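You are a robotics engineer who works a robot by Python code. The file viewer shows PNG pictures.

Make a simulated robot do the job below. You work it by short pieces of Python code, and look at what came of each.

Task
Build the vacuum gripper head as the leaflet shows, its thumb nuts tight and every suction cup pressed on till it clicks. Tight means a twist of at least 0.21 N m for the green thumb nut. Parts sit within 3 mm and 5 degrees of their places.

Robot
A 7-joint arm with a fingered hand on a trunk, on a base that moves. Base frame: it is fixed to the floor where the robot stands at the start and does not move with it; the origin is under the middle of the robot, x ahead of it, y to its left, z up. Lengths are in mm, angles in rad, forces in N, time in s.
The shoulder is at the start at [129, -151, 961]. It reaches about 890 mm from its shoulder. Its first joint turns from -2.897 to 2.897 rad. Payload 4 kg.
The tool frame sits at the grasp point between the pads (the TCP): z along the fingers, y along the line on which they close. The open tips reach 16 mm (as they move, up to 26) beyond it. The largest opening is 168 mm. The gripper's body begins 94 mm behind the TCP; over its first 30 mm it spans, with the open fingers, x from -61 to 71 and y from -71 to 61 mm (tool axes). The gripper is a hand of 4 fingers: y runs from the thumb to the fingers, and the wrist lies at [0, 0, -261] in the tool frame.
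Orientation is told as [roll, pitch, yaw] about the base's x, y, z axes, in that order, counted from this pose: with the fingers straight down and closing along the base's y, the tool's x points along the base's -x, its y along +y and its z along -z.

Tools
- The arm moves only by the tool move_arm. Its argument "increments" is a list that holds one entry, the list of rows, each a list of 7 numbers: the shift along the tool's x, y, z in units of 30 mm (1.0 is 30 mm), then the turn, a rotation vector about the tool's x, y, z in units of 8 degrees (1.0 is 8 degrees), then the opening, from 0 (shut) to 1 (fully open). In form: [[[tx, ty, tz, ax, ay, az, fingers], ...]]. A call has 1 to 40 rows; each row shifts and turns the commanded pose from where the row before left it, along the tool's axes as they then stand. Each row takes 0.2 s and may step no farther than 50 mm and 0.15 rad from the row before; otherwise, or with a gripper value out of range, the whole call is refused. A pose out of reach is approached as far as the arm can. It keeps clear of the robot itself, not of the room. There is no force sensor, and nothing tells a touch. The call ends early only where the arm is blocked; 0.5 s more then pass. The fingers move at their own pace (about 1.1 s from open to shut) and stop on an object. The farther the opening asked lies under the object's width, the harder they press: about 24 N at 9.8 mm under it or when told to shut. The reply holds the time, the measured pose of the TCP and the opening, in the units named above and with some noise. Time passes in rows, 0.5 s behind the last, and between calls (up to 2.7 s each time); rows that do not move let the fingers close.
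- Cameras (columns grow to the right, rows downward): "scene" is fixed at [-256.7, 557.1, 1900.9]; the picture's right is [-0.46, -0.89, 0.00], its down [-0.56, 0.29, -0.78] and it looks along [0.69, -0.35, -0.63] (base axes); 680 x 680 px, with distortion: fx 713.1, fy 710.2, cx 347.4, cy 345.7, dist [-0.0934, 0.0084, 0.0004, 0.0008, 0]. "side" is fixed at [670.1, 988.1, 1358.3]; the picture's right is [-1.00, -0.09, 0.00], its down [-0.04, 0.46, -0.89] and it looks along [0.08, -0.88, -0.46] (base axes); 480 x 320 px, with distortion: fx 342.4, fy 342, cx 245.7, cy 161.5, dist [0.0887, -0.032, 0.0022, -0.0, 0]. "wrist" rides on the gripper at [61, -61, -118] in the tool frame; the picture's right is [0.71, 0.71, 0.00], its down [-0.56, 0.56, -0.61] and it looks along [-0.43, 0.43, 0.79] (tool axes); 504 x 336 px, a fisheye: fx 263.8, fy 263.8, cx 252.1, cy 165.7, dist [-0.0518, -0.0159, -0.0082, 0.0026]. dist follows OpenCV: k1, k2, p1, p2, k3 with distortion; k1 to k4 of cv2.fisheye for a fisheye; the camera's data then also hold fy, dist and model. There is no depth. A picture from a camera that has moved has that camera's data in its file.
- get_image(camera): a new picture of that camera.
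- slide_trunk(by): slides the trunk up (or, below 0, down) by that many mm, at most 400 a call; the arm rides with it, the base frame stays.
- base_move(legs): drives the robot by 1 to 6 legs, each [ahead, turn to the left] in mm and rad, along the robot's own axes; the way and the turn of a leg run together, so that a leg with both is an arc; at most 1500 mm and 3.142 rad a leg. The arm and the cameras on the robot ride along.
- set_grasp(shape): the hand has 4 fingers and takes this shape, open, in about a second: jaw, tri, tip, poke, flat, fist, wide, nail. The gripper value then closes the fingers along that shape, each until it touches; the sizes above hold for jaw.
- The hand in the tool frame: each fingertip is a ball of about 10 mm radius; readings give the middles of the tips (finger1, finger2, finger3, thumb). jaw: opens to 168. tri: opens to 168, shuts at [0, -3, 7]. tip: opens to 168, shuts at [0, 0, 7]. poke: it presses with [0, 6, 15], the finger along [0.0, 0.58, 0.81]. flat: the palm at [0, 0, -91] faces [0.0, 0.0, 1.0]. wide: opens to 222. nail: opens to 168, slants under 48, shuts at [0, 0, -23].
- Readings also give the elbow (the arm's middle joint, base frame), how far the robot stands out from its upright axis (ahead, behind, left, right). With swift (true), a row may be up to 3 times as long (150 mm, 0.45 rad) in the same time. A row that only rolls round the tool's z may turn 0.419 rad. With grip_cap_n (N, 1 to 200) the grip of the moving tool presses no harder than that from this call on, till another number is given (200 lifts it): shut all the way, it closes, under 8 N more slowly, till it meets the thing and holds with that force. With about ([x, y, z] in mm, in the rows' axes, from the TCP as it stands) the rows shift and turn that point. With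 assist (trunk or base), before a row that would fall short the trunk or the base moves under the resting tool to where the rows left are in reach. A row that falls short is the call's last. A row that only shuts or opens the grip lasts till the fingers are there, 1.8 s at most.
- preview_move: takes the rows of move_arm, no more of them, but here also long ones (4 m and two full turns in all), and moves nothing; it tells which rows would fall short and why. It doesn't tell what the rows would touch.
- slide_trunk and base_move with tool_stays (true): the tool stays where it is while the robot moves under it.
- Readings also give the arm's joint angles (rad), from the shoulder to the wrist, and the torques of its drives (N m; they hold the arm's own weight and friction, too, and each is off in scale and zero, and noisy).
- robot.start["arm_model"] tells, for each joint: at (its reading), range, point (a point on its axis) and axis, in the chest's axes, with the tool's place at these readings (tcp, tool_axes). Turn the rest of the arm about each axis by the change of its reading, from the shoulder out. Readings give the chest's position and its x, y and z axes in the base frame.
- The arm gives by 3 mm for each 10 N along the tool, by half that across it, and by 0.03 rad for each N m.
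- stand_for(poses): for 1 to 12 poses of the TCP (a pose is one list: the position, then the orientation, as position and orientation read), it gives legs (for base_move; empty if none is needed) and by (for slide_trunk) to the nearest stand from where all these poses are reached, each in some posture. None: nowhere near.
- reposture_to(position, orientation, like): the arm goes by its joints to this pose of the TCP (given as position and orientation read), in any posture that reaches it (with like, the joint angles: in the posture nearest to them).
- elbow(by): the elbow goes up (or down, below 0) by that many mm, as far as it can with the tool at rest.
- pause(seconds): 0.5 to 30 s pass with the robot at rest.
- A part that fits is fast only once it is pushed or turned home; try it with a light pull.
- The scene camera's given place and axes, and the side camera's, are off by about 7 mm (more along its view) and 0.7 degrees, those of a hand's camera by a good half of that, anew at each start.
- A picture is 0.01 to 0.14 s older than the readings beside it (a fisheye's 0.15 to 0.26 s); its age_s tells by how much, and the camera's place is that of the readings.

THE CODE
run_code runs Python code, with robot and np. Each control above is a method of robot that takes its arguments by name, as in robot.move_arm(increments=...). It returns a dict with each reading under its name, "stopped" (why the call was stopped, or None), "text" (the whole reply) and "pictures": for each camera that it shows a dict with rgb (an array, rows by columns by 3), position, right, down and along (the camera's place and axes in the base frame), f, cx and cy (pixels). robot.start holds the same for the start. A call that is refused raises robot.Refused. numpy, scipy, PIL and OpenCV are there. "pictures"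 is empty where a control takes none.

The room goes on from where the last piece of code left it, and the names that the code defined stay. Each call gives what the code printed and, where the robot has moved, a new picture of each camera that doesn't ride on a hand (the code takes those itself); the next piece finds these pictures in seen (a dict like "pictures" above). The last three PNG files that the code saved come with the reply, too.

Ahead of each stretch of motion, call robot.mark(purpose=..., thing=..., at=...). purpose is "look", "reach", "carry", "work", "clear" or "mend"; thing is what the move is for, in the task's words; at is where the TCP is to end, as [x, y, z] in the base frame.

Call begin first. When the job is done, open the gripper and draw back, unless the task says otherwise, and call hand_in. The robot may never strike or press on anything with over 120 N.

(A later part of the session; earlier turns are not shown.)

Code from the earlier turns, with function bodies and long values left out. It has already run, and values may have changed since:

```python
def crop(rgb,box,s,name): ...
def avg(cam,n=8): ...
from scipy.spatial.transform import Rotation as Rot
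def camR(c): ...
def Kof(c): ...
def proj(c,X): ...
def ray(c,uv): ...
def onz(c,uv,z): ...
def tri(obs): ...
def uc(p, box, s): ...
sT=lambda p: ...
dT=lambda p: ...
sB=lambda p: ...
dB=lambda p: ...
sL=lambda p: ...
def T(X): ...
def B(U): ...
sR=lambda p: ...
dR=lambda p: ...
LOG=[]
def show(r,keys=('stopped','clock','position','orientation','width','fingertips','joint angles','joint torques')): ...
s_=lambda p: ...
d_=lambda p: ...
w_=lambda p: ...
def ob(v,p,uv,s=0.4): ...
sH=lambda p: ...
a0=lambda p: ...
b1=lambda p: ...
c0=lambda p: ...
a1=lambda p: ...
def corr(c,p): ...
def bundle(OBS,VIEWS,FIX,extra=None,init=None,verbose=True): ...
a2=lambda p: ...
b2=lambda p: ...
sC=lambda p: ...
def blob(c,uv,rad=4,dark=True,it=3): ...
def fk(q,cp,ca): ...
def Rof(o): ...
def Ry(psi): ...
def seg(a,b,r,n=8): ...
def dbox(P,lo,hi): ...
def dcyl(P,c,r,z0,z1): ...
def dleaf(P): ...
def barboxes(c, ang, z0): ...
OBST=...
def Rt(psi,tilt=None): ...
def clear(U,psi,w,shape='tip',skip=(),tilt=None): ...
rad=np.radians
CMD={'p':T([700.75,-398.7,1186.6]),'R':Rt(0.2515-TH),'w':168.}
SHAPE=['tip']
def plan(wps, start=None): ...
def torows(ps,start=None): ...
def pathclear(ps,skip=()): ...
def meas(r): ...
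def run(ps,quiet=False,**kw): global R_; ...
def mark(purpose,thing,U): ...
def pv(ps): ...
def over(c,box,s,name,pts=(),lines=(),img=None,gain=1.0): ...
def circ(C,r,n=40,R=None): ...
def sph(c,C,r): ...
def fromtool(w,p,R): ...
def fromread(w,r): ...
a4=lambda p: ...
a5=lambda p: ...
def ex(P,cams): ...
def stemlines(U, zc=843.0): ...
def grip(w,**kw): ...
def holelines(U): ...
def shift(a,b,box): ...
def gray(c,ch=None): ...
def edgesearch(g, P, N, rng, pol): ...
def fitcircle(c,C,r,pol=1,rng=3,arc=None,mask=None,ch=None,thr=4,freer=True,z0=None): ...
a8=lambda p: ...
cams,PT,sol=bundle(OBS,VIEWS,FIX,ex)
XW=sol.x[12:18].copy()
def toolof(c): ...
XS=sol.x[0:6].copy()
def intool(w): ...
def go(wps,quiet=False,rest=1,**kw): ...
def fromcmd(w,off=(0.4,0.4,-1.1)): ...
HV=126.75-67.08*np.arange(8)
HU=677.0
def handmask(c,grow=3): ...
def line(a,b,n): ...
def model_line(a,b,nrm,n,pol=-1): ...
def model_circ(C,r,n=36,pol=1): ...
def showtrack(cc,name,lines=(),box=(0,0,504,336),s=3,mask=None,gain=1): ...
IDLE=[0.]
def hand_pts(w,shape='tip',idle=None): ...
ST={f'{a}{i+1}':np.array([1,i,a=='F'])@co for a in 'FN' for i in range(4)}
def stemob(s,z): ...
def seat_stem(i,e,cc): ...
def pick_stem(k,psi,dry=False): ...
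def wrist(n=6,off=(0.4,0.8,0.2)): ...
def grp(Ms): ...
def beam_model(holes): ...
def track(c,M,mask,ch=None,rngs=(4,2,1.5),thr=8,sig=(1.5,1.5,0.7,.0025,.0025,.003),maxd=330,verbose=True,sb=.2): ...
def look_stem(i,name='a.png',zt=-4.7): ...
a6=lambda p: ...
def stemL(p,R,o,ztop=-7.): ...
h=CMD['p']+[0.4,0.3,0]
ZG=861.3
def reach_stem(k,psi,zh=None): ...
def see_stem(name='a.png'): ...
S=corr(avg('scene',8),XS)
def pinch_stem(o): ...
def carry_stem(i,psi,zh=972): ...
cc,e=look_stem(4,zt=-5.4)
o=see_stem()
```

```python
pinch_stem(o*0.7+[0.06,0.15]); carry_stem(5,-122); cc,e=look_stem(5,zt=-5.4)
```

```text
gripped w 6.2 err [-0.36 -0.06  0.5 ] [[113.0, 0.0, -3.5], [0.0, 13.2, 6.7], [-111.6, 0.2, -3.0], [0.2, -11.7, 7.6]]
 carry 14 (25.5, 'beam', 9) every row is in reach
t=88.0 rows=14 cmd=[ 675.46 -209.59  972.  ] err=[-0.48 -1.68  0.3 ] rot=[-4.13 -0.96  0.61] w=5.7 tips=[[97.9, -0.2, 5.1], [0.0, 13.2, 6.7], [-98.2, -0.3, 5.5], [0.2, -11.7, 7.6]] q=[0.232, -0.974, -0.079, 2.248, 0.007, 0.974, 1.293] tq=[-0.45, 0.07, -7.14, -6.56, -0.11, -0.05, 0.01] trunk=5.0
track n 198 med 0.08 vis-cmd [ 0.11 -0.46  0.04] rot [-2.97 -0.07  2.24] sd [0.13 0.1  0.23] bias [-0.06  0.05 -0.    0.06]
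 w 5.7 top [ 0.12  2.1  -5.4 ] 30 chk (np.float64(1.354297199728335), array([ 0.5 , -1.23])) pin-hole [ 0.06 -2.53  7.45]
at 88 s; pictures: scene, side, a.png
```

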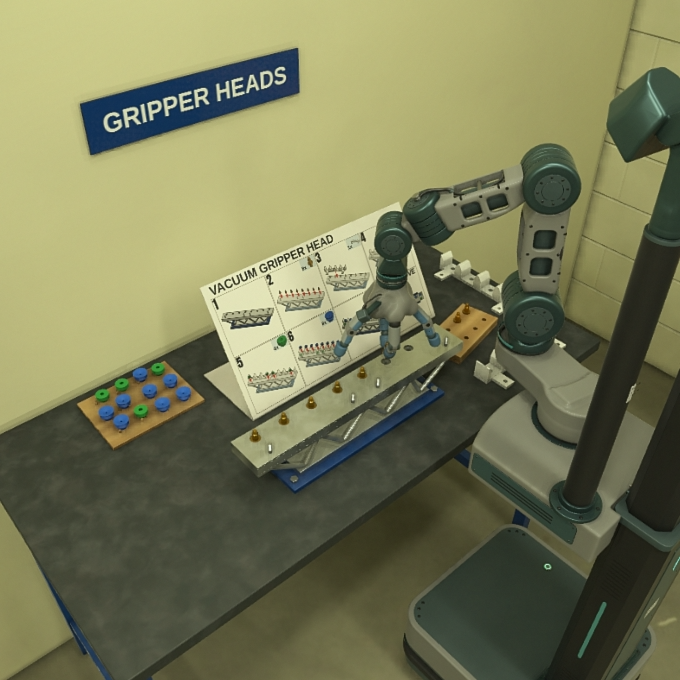

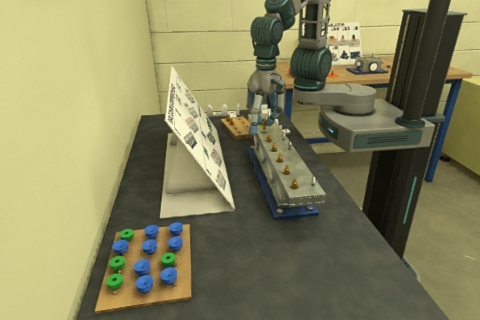

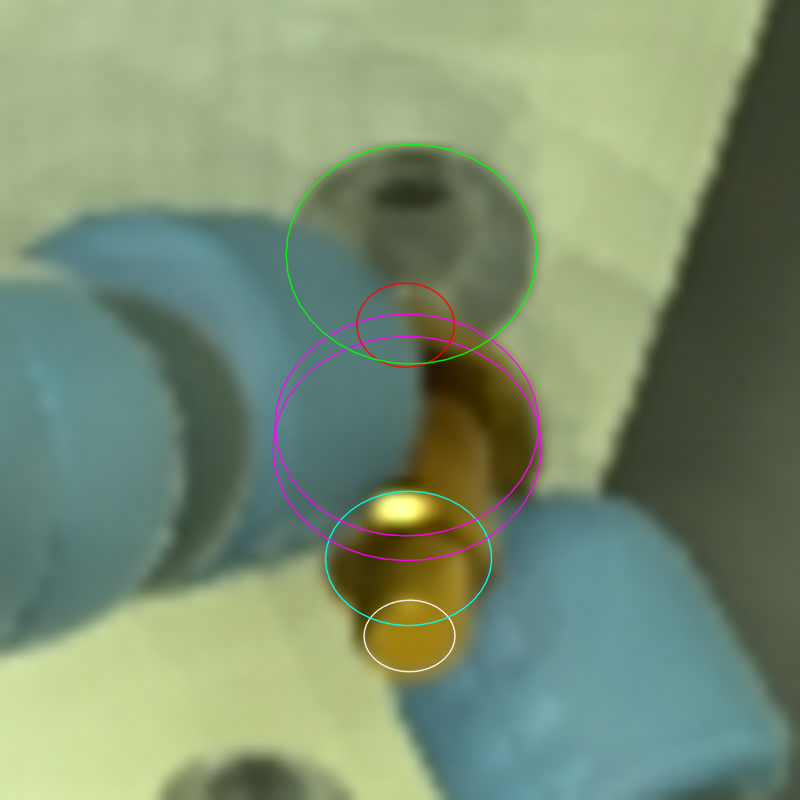

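```python
seat_stem(5,e*[1,.9,1],cc)
reach_stem('F2',-114); o=see_stem()
if np.hypot(o[0]-.2,o[1]-.5)<2.5:
    pinch_stem(o*0.7+[0.06,0.15]); carry_stem(6,-106); cc,e=look_stem(6,name='b.png',zt=-5.4)
```

```text
seated err [-0.39 -0.66  0.1 ] dtq [-0.01 -0.03 -0.45  0.55  0.05 -0.03 -0.01] w 5.7 [[97.9, -0.2, 5.1], [0.0, 13.2, 6.7], [-98.2, -0.3, 5.5], [0.2, -11.7, 7.6]]
F2 reach 15 (18.2, 'F1', 11) every row is in reach
t=93.9 rows=15 cmd=[ 742.62 -521.35  861.3 ] err=[-1.48 -1.71  0.2 ] rot=[ 0.1  -2.23  1.97] w=25.9 tips=[[124.1, 0.1, -12.0], [0.1, 21.4, 7.4], [-124.3, 0.0, -13.1], [-0.6, -21.5, 6.8]] q=[0.866, -0.738, 0.367, 2.149, -0.002, 0.625, 0.288] tq=[0.12, -0.37, -11.01, -4.58, -0.02, -0.02, 0.0] trunk=5.0
 stem in tool frame [-0.43  2.04 -5.3 ] [[124.1, 0.1, -12.0], [0.1, 21.4, 7.4], [-124.3, 0.0, -13.1], [-0.6, -21.5, 6.8]]
 gripped w 9.3 err [-1.61 -1.46 -0.1 ] [[113.4, -0.2, -4.4], [0.3, 13.8, 5.5], [-115.1, -0.6, -5.2], [0.4, -12.3, 5.2]]
 carry 14 (20.2, 'stud7', 9) every row is in reach
t=98.7 rows=14 cmd=[ 675.53 -277.07  972.  ] err=[ 0.06 -0.38  1.1 ] rot=[-0.81  4.4  -5.65] w=8.2 tips=[[96.6, 0.0, 4.6], [0.3, 13.8, 5.5], [-97.6, -0.2, 4.4], [0.4, -12.3, 5.2]] q=[0.414, -1.011, -0.136, 2.309, -0.005, 0.976, 0.881] tq=[0.04, 0.64, -6.12, -6.33, -0.14, -0.06, -0.03] trunk=5.0
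track n 154 med 0.1 vis-cmd [-0.56  0.57  3.55] rot [-4.03  0.13 -2.27] sd [0.15 0.13 0.23] bias [-0.26 -0.04 -0.   -0.08]
 w 8.2 top [ 0.64  2.49 -5.4 ] 30 chk (np.float64(1.7374307516860439), array([ 0.83, -1.65])) pin-hole [ 0.18 -1.09 10.95]
at 99 s; pictures: scene, side, a.png, b.png
```

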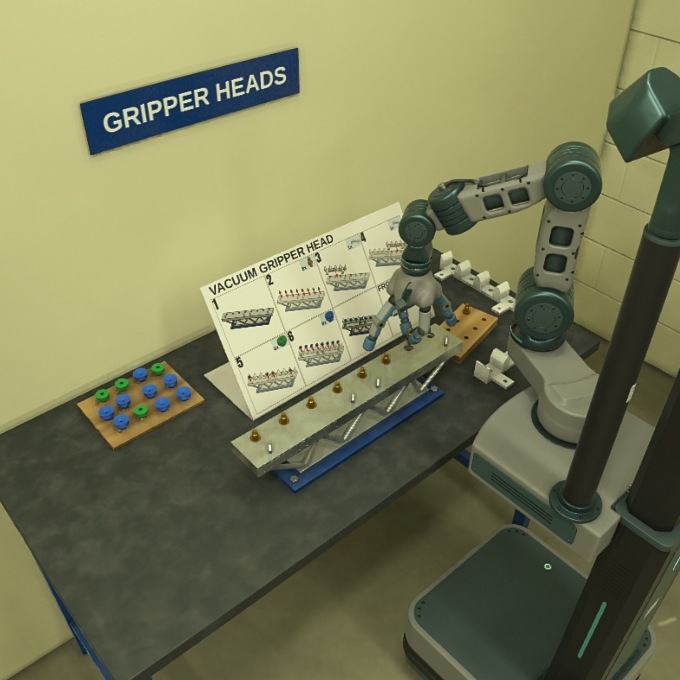

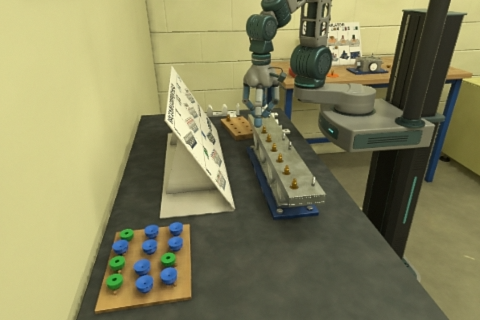

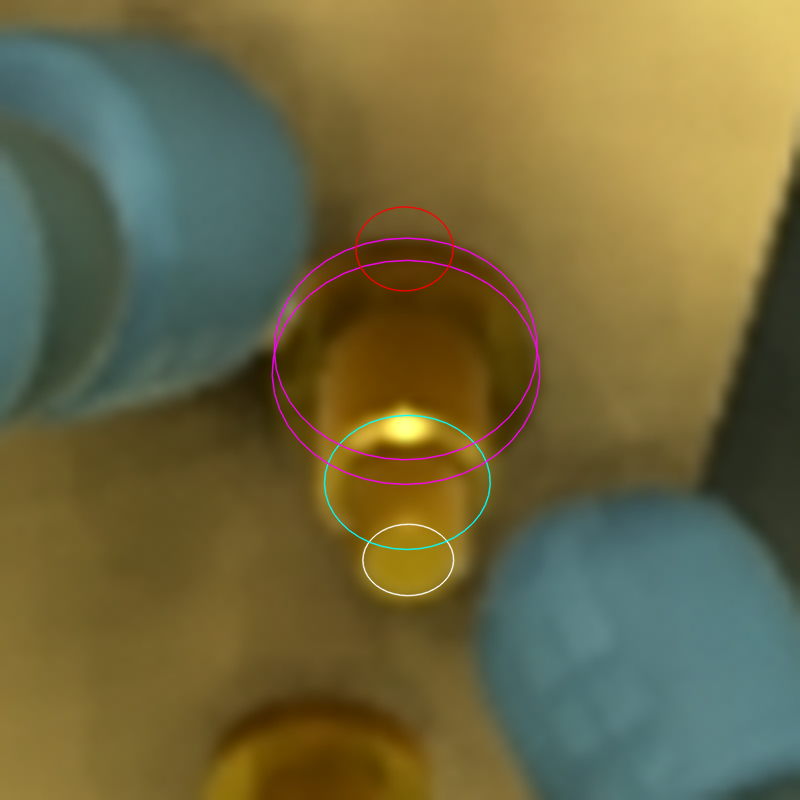

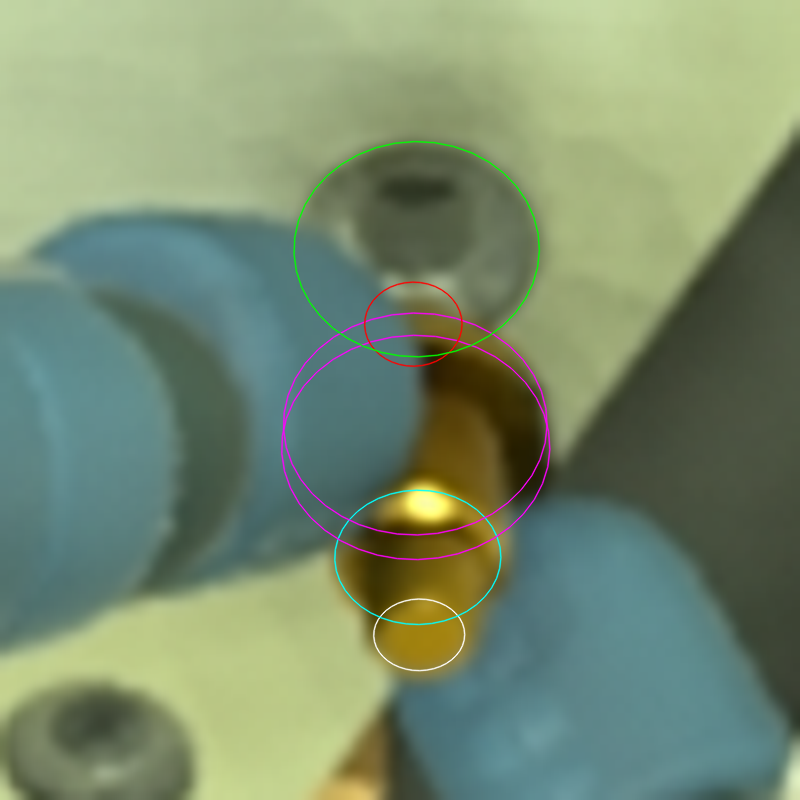

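```python
for x in LOG[-12:]:
    pf,Rf=fk(x['joint angles'],x['chest position'],x['chest axes']); print(x['clock'],T(x['position']),T(pf))
seat_stem(6,np.array([0.35,-1.4,0]),cc)
reach_stem('F1',-109); o=see_stem()
if np.hypot(o[0]-.2,o[1]-.5)<2.5:
    pinch_stem(o*0.7+[0.06,0.15]); carry_stem(7,-122); cc,e=look_stem(7,name='b.png',zt=-5.4); showtrack(cc,'c.png')
```

```text
73.8 [ 723.27 -434.23  860.5 ] [ 723.78 -434.3   863.4 ]
77.1 [ 674.73 -142.51  972.2 ] [ 674.41 -143.55  973.3 ]
78.5 [ 675.62 -141.09  948.1 ] [ 674.83 -141.    949.97]
79.8 [ 675.64 -140.99  948.  ] [ 675.27 -141.6   949.95]
83.2 [ 675.1  -444.68  861.9 ] [ 674.94 -445.97  863.01]
84.7 [ 675.06 -444.46  861.8 ] [ 675.06 -446.08  862.97]
88.0 [ 674.98 -211.27  972.3 ] [ 675.06 -210.7   974.12]
89.2 [ 675.01 -207.98  948.1 ] [ 674.91 -209.29  949.66]
90.6 [ 674.94 -207.85  948.2 ] [ 675.13 -209.23  950.25]
93.9 [ 741.14 -523.06  861.5 ] [ 741.15 -522.51  862.21]
95.6 [ 741.82 -523.65  861.2 ] [ 742.97 -523.11  862.93]
98.7 [ 675.59 -277.45  973.1 ] [ 673.89 -277.93  973.69]
 seated err [-1.56 -0.64  0.7 ] dtq [-0.28 -0.75 -0.67  0.47  0.1  -0.01  0.03] w 8.2 [[96.6, 0.0, 4.6], [0.3, 13.8, 5.5], [-97.6, -0.2, 4.4], [0.4, -12.3, 5.2]]
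F1 reach 15 (13.0, 'barB', 11) every row is in reach
t=104.9 rows=15 cmd=[ 751.92 -565.18  861.3 ] err=[-0.66 -1.31  0.9 ] rot=[ 1.24 -2.54 -2.29] w=24.4 tips=[[122.7, -0.4, -11.7], [-0.2, 21.9, 7.5], [-122.6, 0.4, -12.4], [0.0, -23.0, 7.5]] q=[0.883, -0.639, 0.419, 2.059, 0.0, 0.663, 0.086] tq=[-0.07, -0.14, -11.87, -4.79, -0.03, 0.04, 0.01] trunk=5.0
 stem in tool frame [ 0.17 -0.29 -5.3 ] [[122.7, -0.4, -11.7], [-0.2, 21.9, 7.5], [-122.6, 0.4, -12.4], [0.0, -23.0, 7.5]]
 gripped w 8.1 err [-0.66 -1.31  0.9 ] [[112.0, 0.2, -4.1], [-0.2, 13.3, 5.9], [-112.5, -0.7, -3.9], [0.0, -12.0, 6.3]]
 carry 14 (21.1, 'stud7', 9) every row is in reach
t=109.8 rows=14 cmd=[ 675.46 -343.75  972.  ] err=[-0.53 -1.6   1.1 ] rot=[ 0.32 -1.38  0.6 ] w=6.7 tips=[[96.4, 0.5, 5.5], [-0.8, 13.1, 6.8], [-96.6, 0.7, 5.3], [-0.7, -12.8, 6.1]] q=[0.524, -0.925, -0.213, 2.377, 0.0, 0.977, 0.956] tq=[0.11, 0.19, -5.39, -6.66, -0.14, 0.05, -0.05] trunk=5.0
track n 99 med 0.1 vis-cmd [-0.27 -0.21  0.63] rot [-2.72  0.31  1.35] sd [0.16 0.14 0.38] bias [-0.15  0.07 -0.   -0.  ]
 w 6.7 top [ 1.47  2.22 -5.4 ] 30 chk (np.float64(2.0673880412558585), array([-0.36, -0.4 ])) pin-hole [ 0.48 -1.18  8.03]
at 110 s; pictures: scene, side, a.png, b.png, c.png
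```

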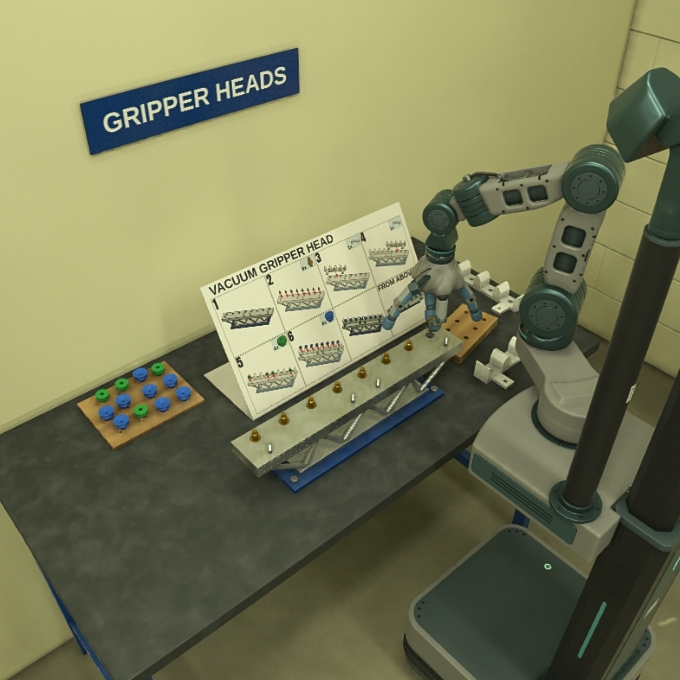

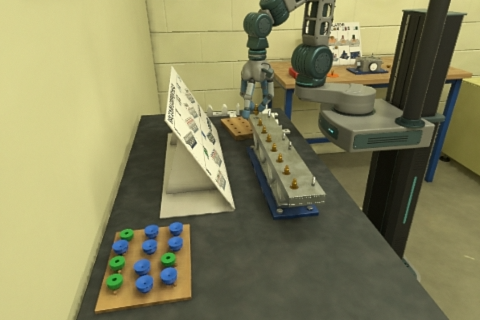

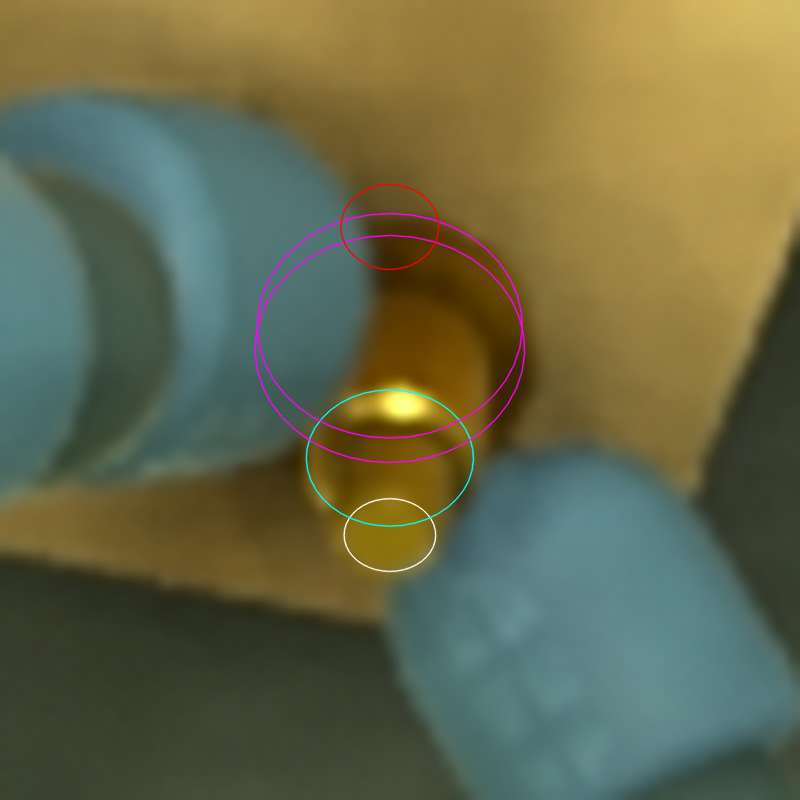

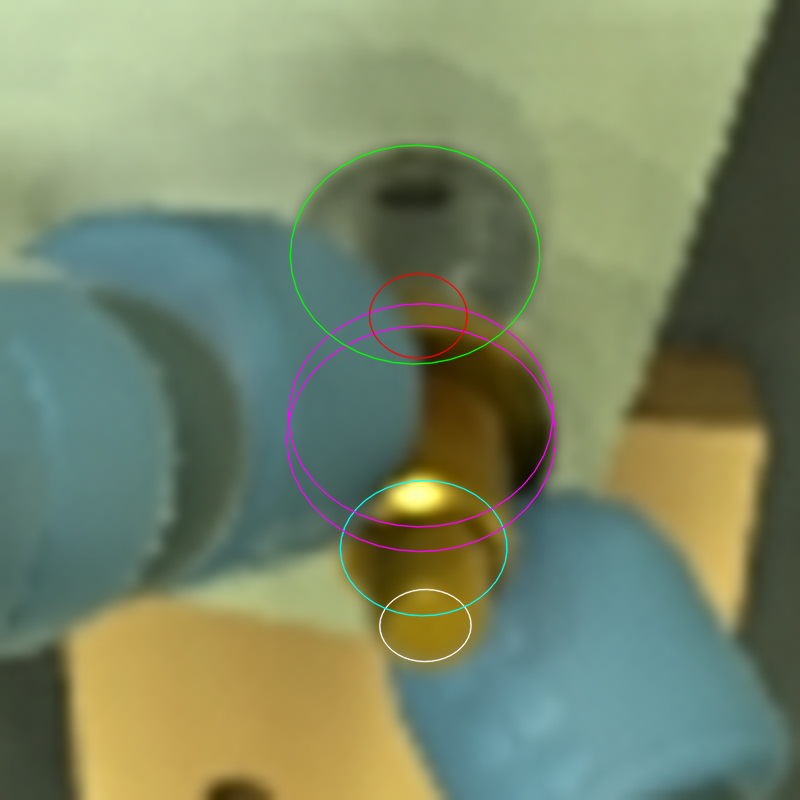

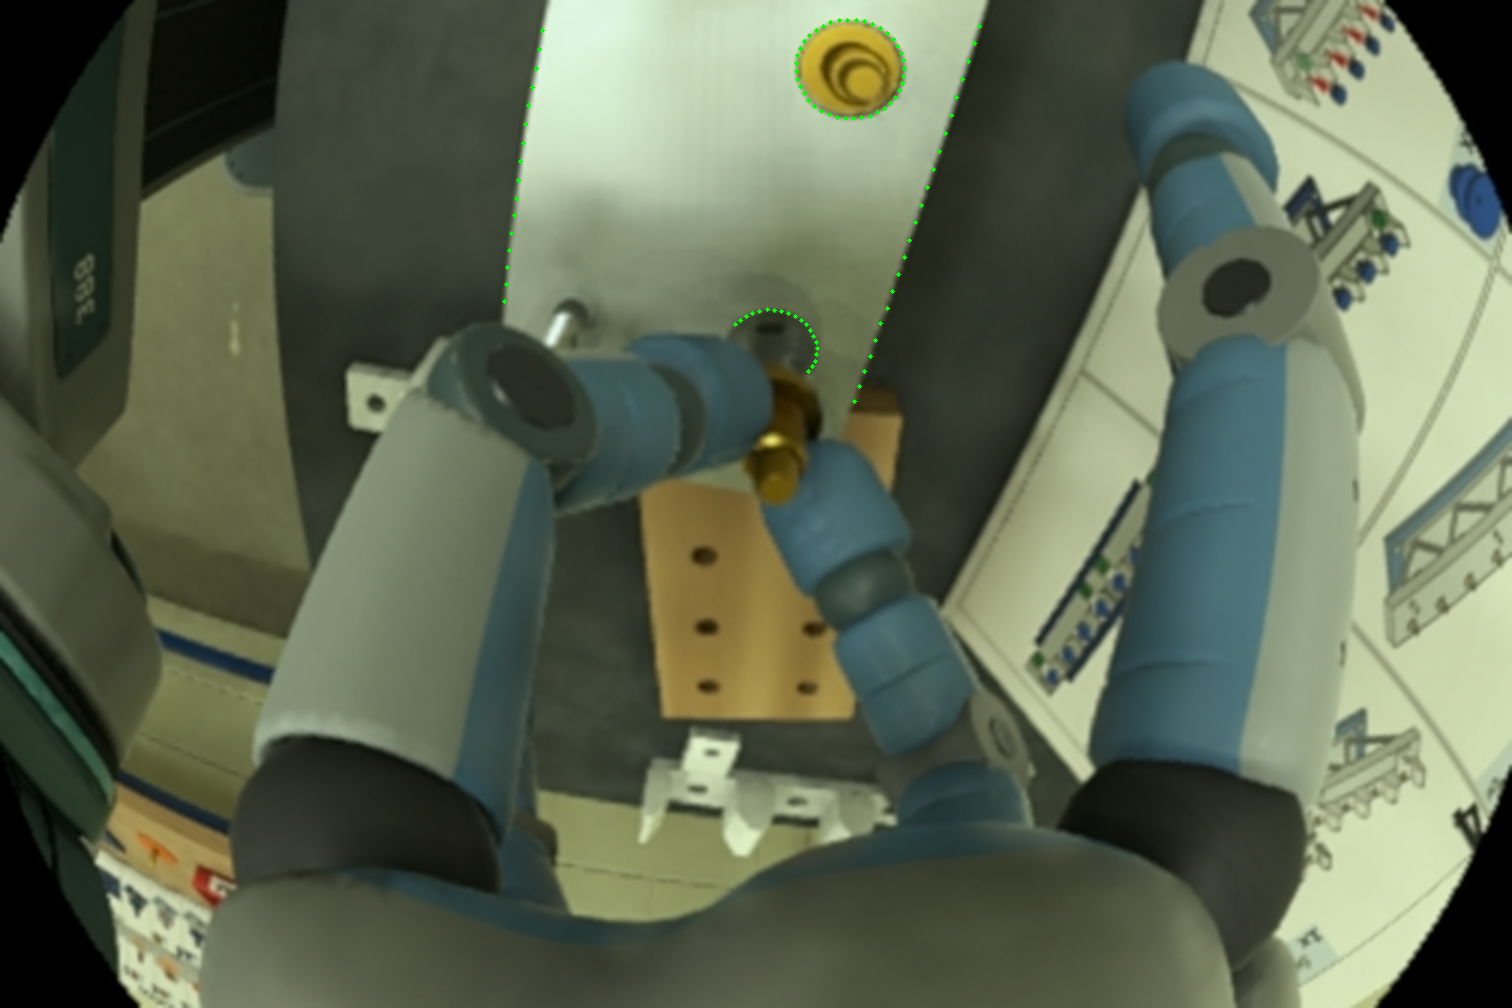

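```python
seat_stem(7,e,cc)
_plan=plan
def plan(wps,start=None):
    ps=_plan(wps,start); w=(start or CMD)['w']; fin=ps[-1]['w']
    for q in ps:   # no tiny steps of the opening
        t=q['w']
        if abs(t-w)>=5 and abs(t-fin)>=5: w=t
        elif abs(t-fin)<5 and abs(w-fin)>1e-9: w=fin
        q['w']=w
    return ps
s=CMD['p']
ps=plan([dict(p=(s[0],s[1],970),v=22),dict(p=(s[0],s[1],1000),b=20),dict(p=(585,-548,985),psi=rad(-180),w=60)])
pv(ps)
mark('reach','white bar',(585,-548,985)); run(ps)
R_=robot.set_grasp(shape='jaw'); LOG.append(R_); SHAPE[0]='jaw'; CMD['w']=168.; show(R_)
WA=wrist(8,off=(0,0,-.3)); over(WA,(0,0,504,336),3,'a.png')
S=corr(avg('scene',8),XS); over(S,(230,310,470,470),6,'b.png',gain=1.2)
```

```text
seated err [-0.19 -1.3   0.9 ] dtq [-0.62 -0.23 -0.37  0.81  0.05 -0.17  0.05] w 6.7 [[100.2, -0.2, 4.2], [-0.8, 13.1, 6.8], [-99.6, -0.4, 3.8], [0.0, -12.6, 6.6]]
10 (7.2, 'p7', 0) every row is in reach
fingertips at the last pose, as now bent (base frame): [[823.0, -353.0, 998.0], [709.0, -405.0, 979.0], [585.0, -415.0, 997.0], [698.0, -364.0, 979.0]]
t=115.7 rows=10 cmd=[ 585. -548.  985.] err=[1.76 0.09 0.5 ] rot=[-6.   1.   0.9] w=58.1 tips=[[123.4, 0.1, -13.3], [0.3, 40.3, 7.2], [-123.8, -0.2, -11.8], [0.0, -39.4, 7.4]] q=[1.173, -0.991, -0.332, 2.433, 0.009, 1.04, 1.377] tq=[-0.69, 0.3, -3.65, -6.74, -0.01, -0.02, -0.01] trunk=5.0
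stopped: None; clock: 116.6; position: [705.3, -383.1, 985.5]; orientation: [0.006, -0.001, -2.887]; width: 165.7; fingertips: [[94.8, -0.3, 5.7], [0.3, 91.0, 7.1], [-93.5, 0.9, 5.2], [-0.1, -92.3, 7.0]]; joint angles: [1.173, -0.991, -0.333, 2.433, 0.009, 1.04, 1.377]; joint torques: [-0.23, 0.01, -3.83, -6.74, -0.06, -0.02, 0.0]
at 117 s; pictures: scene, side, a.png, b.png
```

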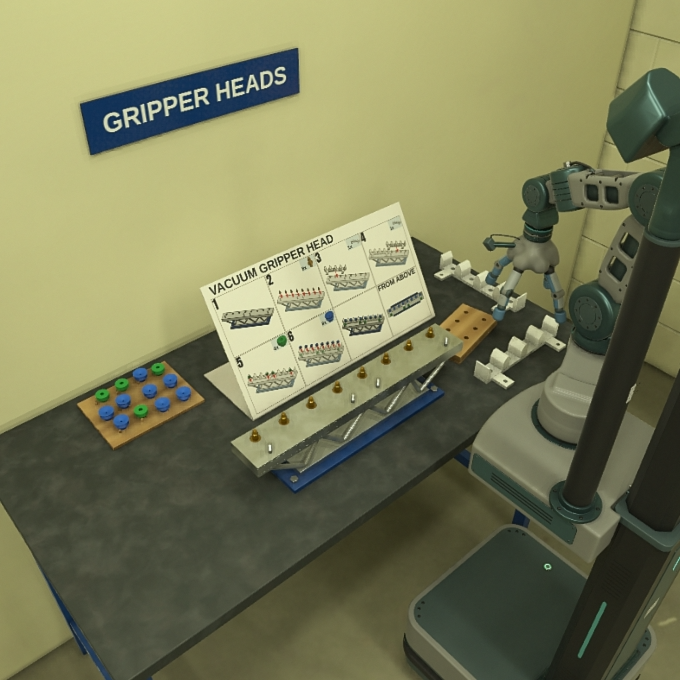

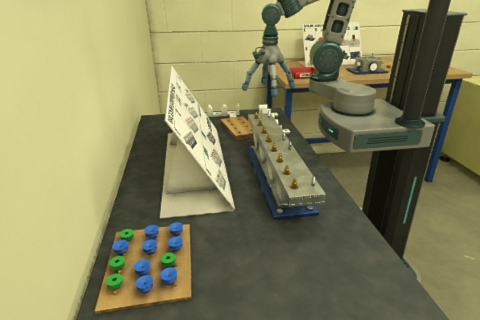

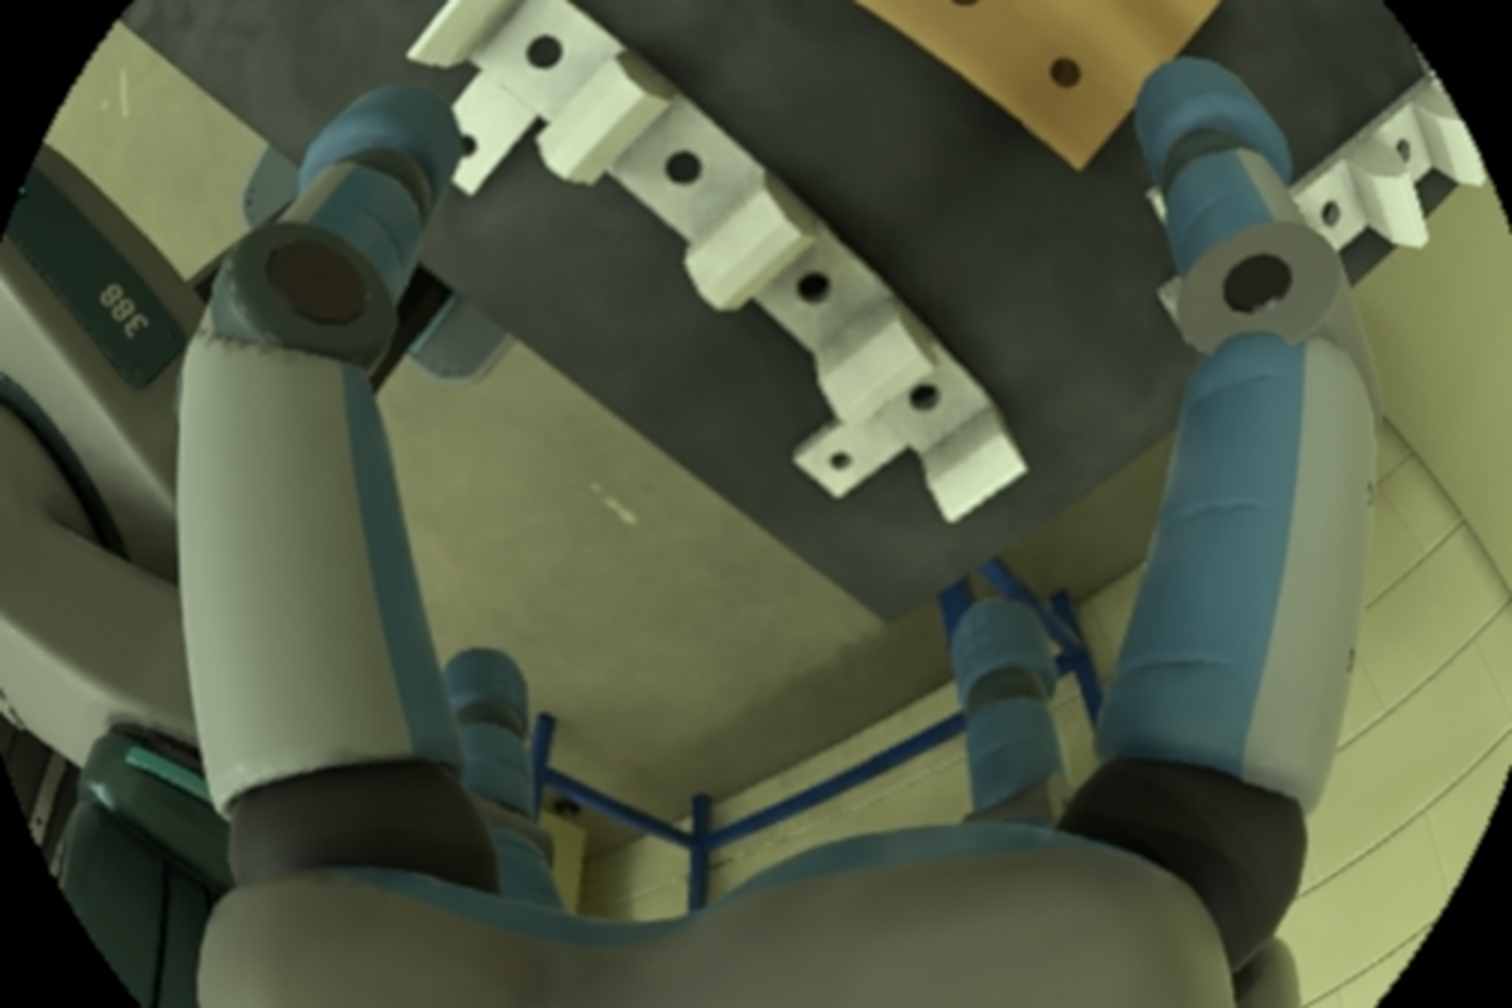

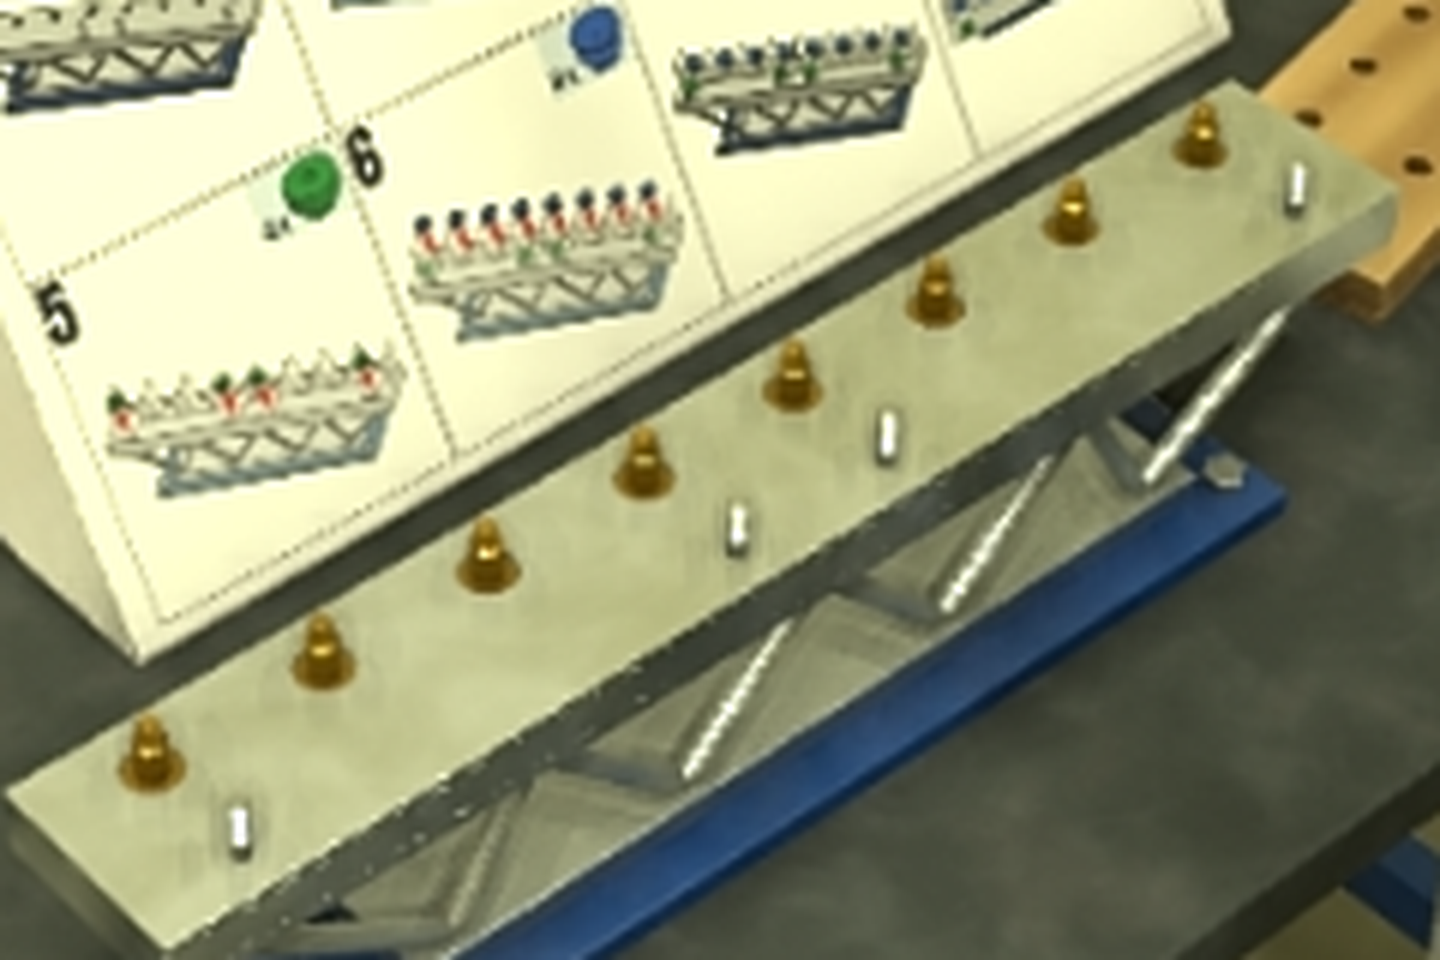

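```python
c=corr(fromread(WA['raw'],R_),XW); c.update(raw=WA['raw'],cmd=WA['cmd']); WA=c
HA={}
for k,uv,rr in [('h1',(544,52),6.4),('h2',(683,168),6.4),('h3',(814,287),6.4),('h4',(924,397),6.4),('e2',(840,460),4.3)]:
    f=fitcircle(c,onz(c,w_(uv),826)[0],rr,rng=2); HA[k]=f; print(k,T(f['C']),round(f['r'],2),f['n'],round(f['rms'],2))
def barlines(C,R,prof=((12,10),(12,27),(8.5,39),(2.5,49)),hw=19.5,L=133.5):
    # bar frame: x toward +u (ears at -x), y along, z up from the underside
    out=[]; f=lambda P:B(np.array(C)+np.array(P,float)@R.T)
    def poly(P): 
        P=np.array(P,float); return f(np.vstack([line(P[i],P[i+1],8) for i in range(len(P)-1)]))
    for y0 in(-134.1,-67.05,0,67.05,134.1):
        ys=[(np.clip(y0-a,-L,L),z) for a,z in prof]+[(np.clip(y0+a,-L,L),z) for a,z in prof[::-1]]
        for x in(-hw,hw): out.append(poly([(x,y,z) for y,z in ys]))
        for y,z in ys[3:5]: out.append(poly([(-hw,y,z),(hw,y,z)]))
    out.append(poly([(hw,-L,10),(hw,L,10)])); out.append(poly([(hw,-L,0),(hw,L,0)])); out.append(poly([(-hw,-L,10),(-hw,L,10)]))
    for y in(-100.6,100.6):
        out.append(poly([(-hw,y-14,10),(-60.5,y-14,10),(-60.5,y+14,10),(-hw,y+14,10)])); out.append(f(circ((-46.3,y,10),4.3)))
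    for y in(-100.6,-33.5,33.5,100.6): out.append(f(circ((0,y,10),6.4)))
    return out
ctr=np.mean([T(HA[k]['C']) for k in('h1','h2','h3','h4')],axis=0); print(ctr)
over(c,(130,0,350,185),6.5,'a.png',lines=barlines(ctr-[0,0,10],np.eye(3)))
over(c,(130,0,350,185),6.5,'b.png')
over(cams['W4'],(180,180,320,285),10,'c.png',lines=barlines((820,-706.4,816),Rot.from_euler('z',-90.4,degrees=True).as_matrix()))
```

```text
h1 [ 577.91 -451.4   826.  ] 6.28 72 0.05
h2 [ 577.88 -518.58  826.  ] 6.2 72 0.05
h3 [ 577.69 -585.93  826.  ] 6.07 72 0.09
h4 [ 577.78 -653.21  826.  ] 6.15 72 0.08
e2 [ 531.4  -653.06  826.  ] 4.08 72 0.05
[ 577.82 -552.28  826.  ]
at 117 s; pictures: a.png, b.png, c.png
```

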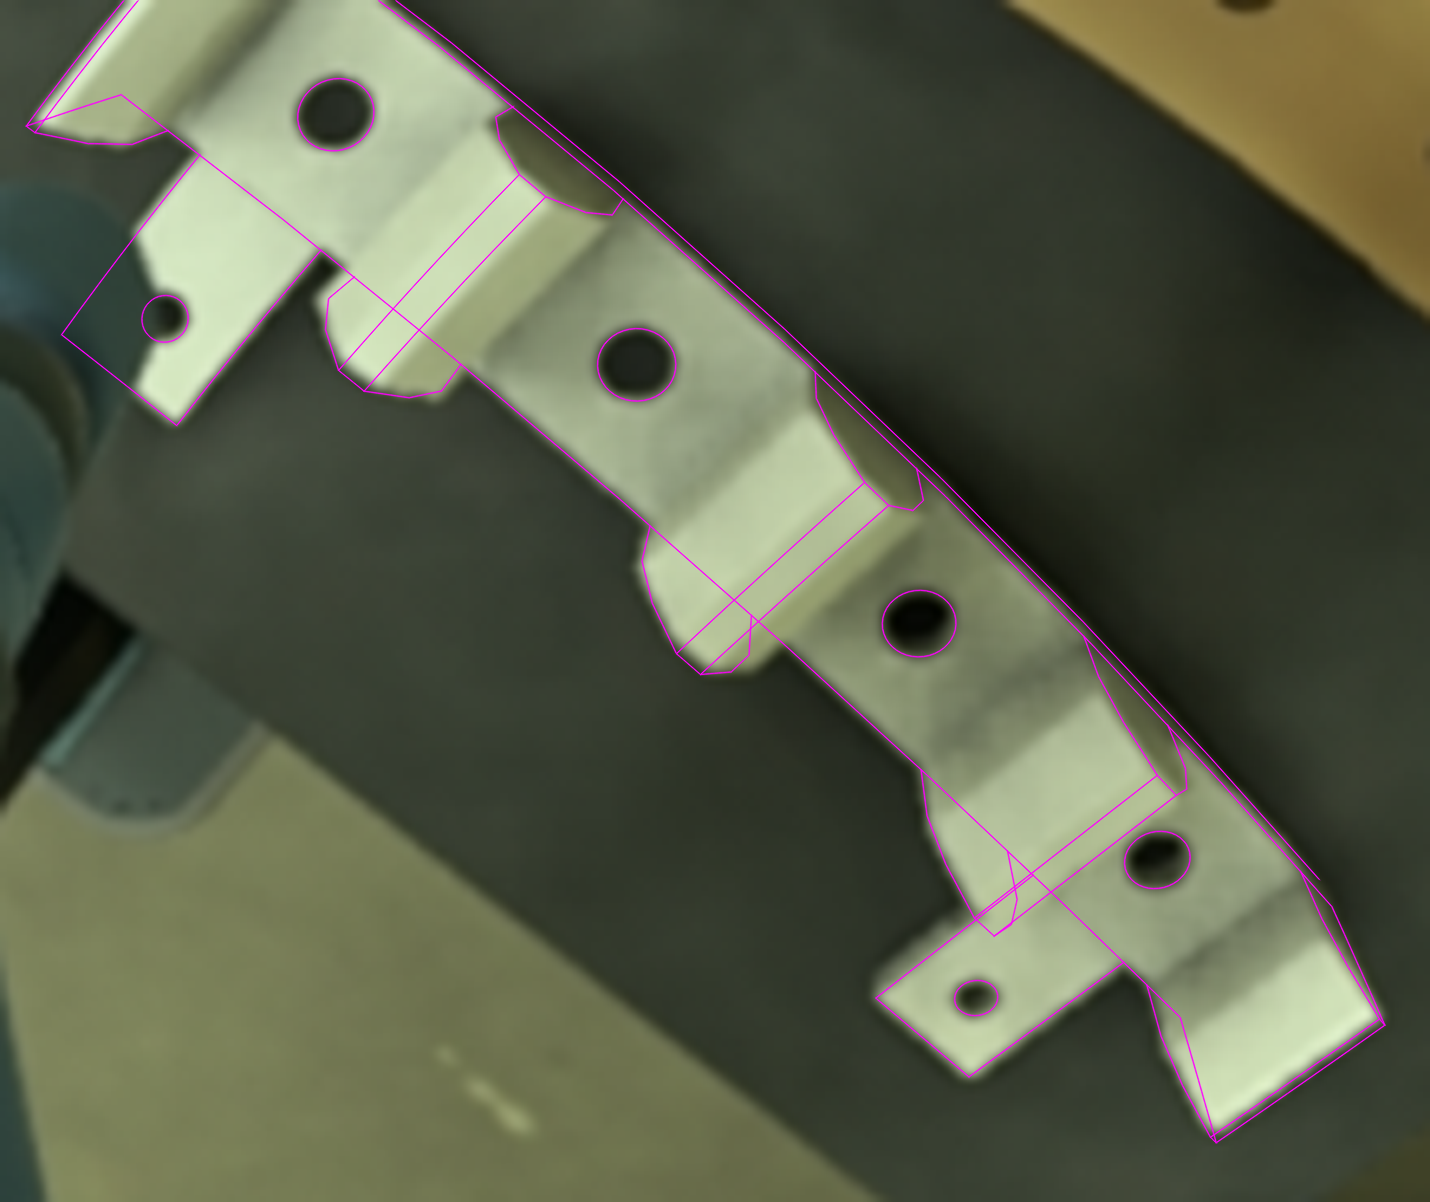

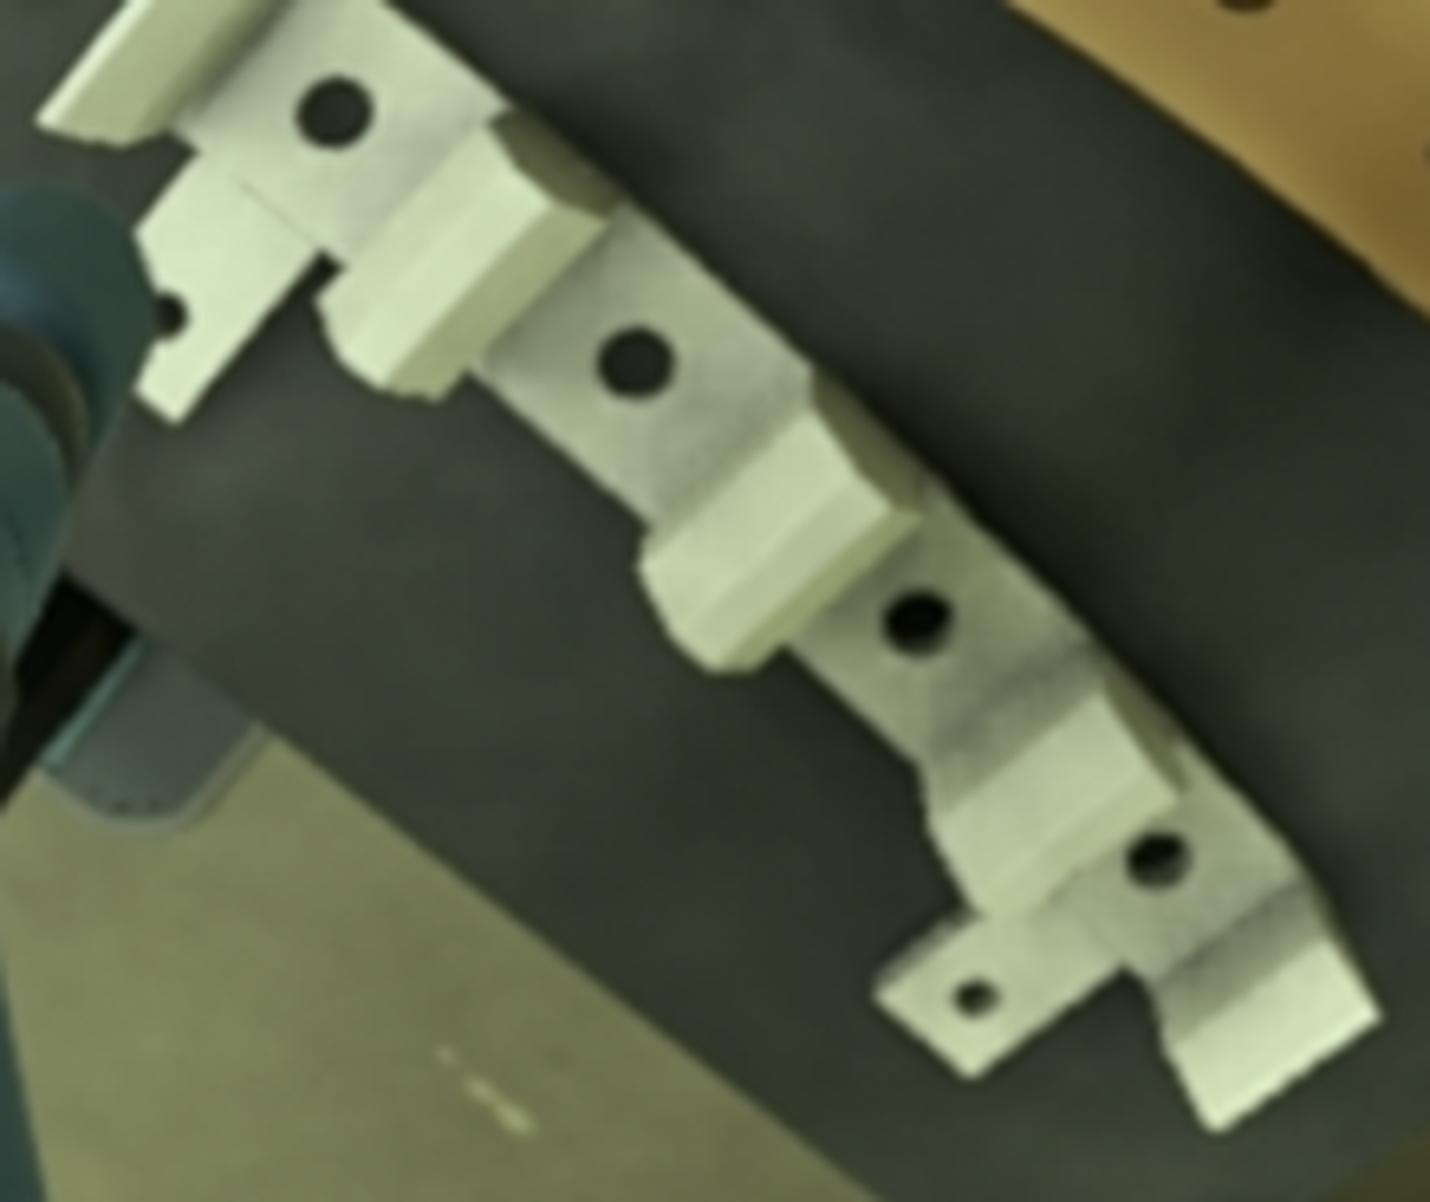

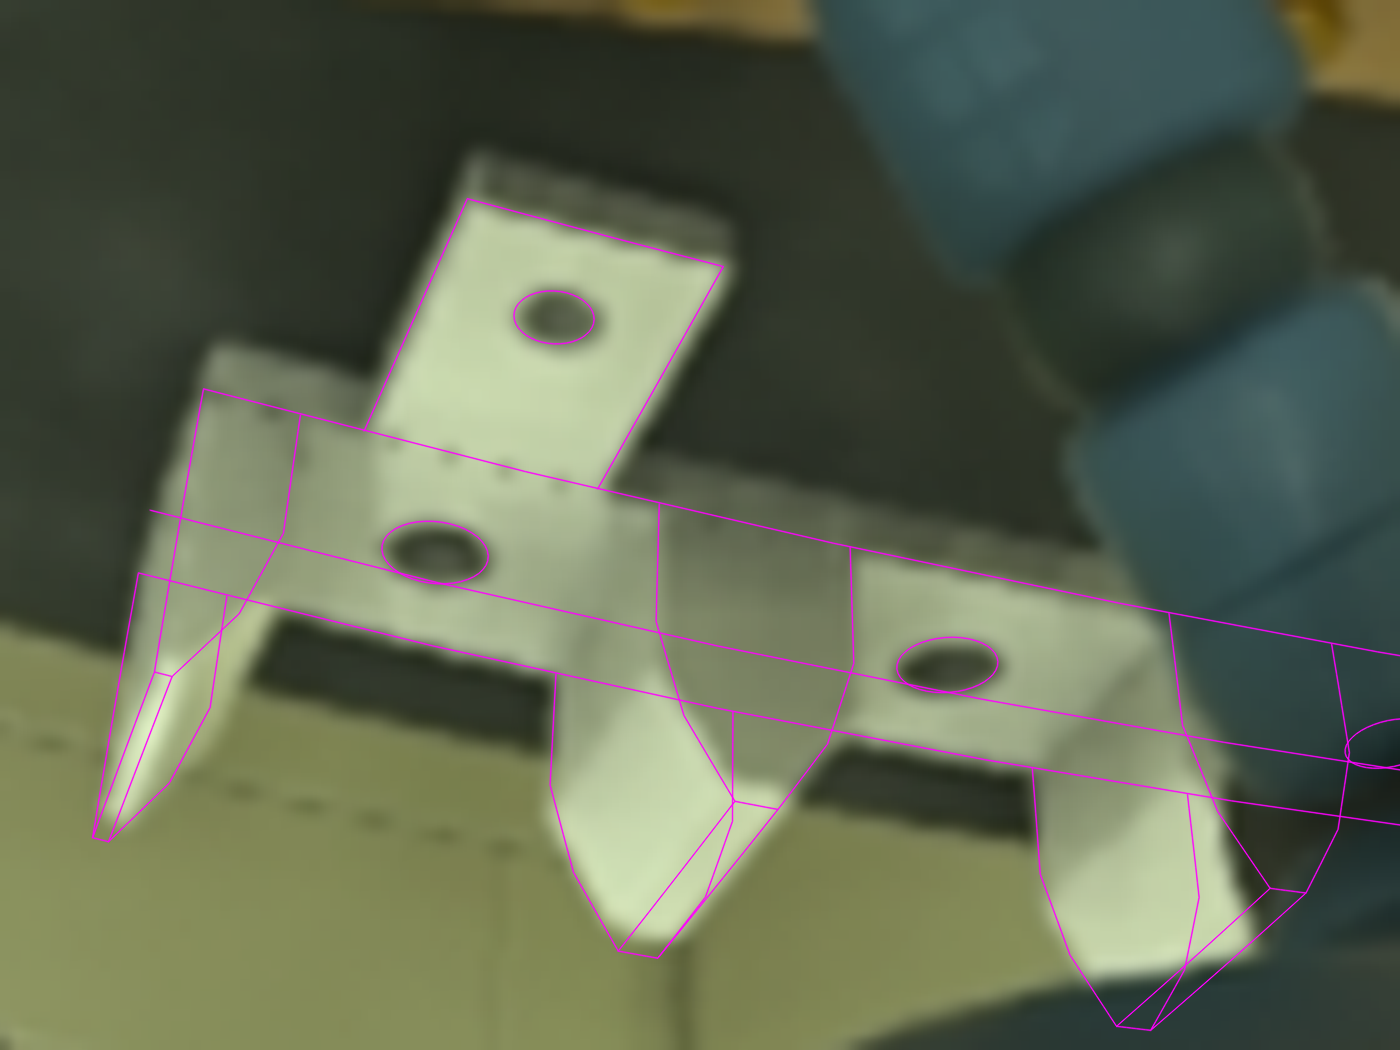

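```python
c4c=cams['W4']; q=lambda p:uc(p,(180,180),10)
for top,bot in [((468,200),(477,150)),((727,266),(733,213)),((205,392),(214,340))]:
    X=onz(c4c,q(top),826)[0]
    zs=np.arange(810,824,.1); d=[np.linalg.norm(proj(c4c,[X[0],X[1],z])[0]-q(bot)) for z in zs]; print('bottom z',zs[np.argmin(d)],min(d))
X=onz(c4c,q((757,795)),863)[0]; print(T(X))
for z in(860,862,864,866): print(z,T(onz(c4c,[q((757,790)),q((640,940))],z))[:,1], T(onz(WA,[uc((40,122),(130,0),6.5),uc((1380,1017),(130,0),6.5),uc((1215,1130),(130,0),6.5)],z))[:,:2].ravel())
print(T(PT['stud1t']), 'stud dia', np.linalg.norm(np.diff(onz(cams['W8'],[a8((88,402)),a8((166,402))],949.5),axis=0)))
over(cams['W8'],(175,72,215,112),22,'a.png',lines=[circ(B([630.7,HV[0]-.3,z]),r) for z,r in((928.5,3.8),(948.5,3.8),(950.5,2.8))])
```

```text
bottom z 818.600000000002 0.3740169135213056
bottom z 818.3000000000019 0.5698492451737261
bottom z 818.1000000000018 0.047406535421640056
[ 753.6  -687.47  863.  ]
860 [-691.07 -730.7 ] [ 558.25 -418.99  596.63 -687.9   558.15 -687.4 ]
862 [-688.   -727.11] [ 558.98 -419.56  597.04 -686.23  558.88 -685.74]
864 [-684.92 -723.52] [ 559.71 -420.13  597.45 -684.56  559.61 -684.07]
866 [-681.85 -719.93] [ 560.44 -420.69  597.86 -682.89  560.34 -682.4 ]
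[630.75 125.42 949.5 ] stud dia 7.935342856958353
at 117 s; pictures: a.png
```

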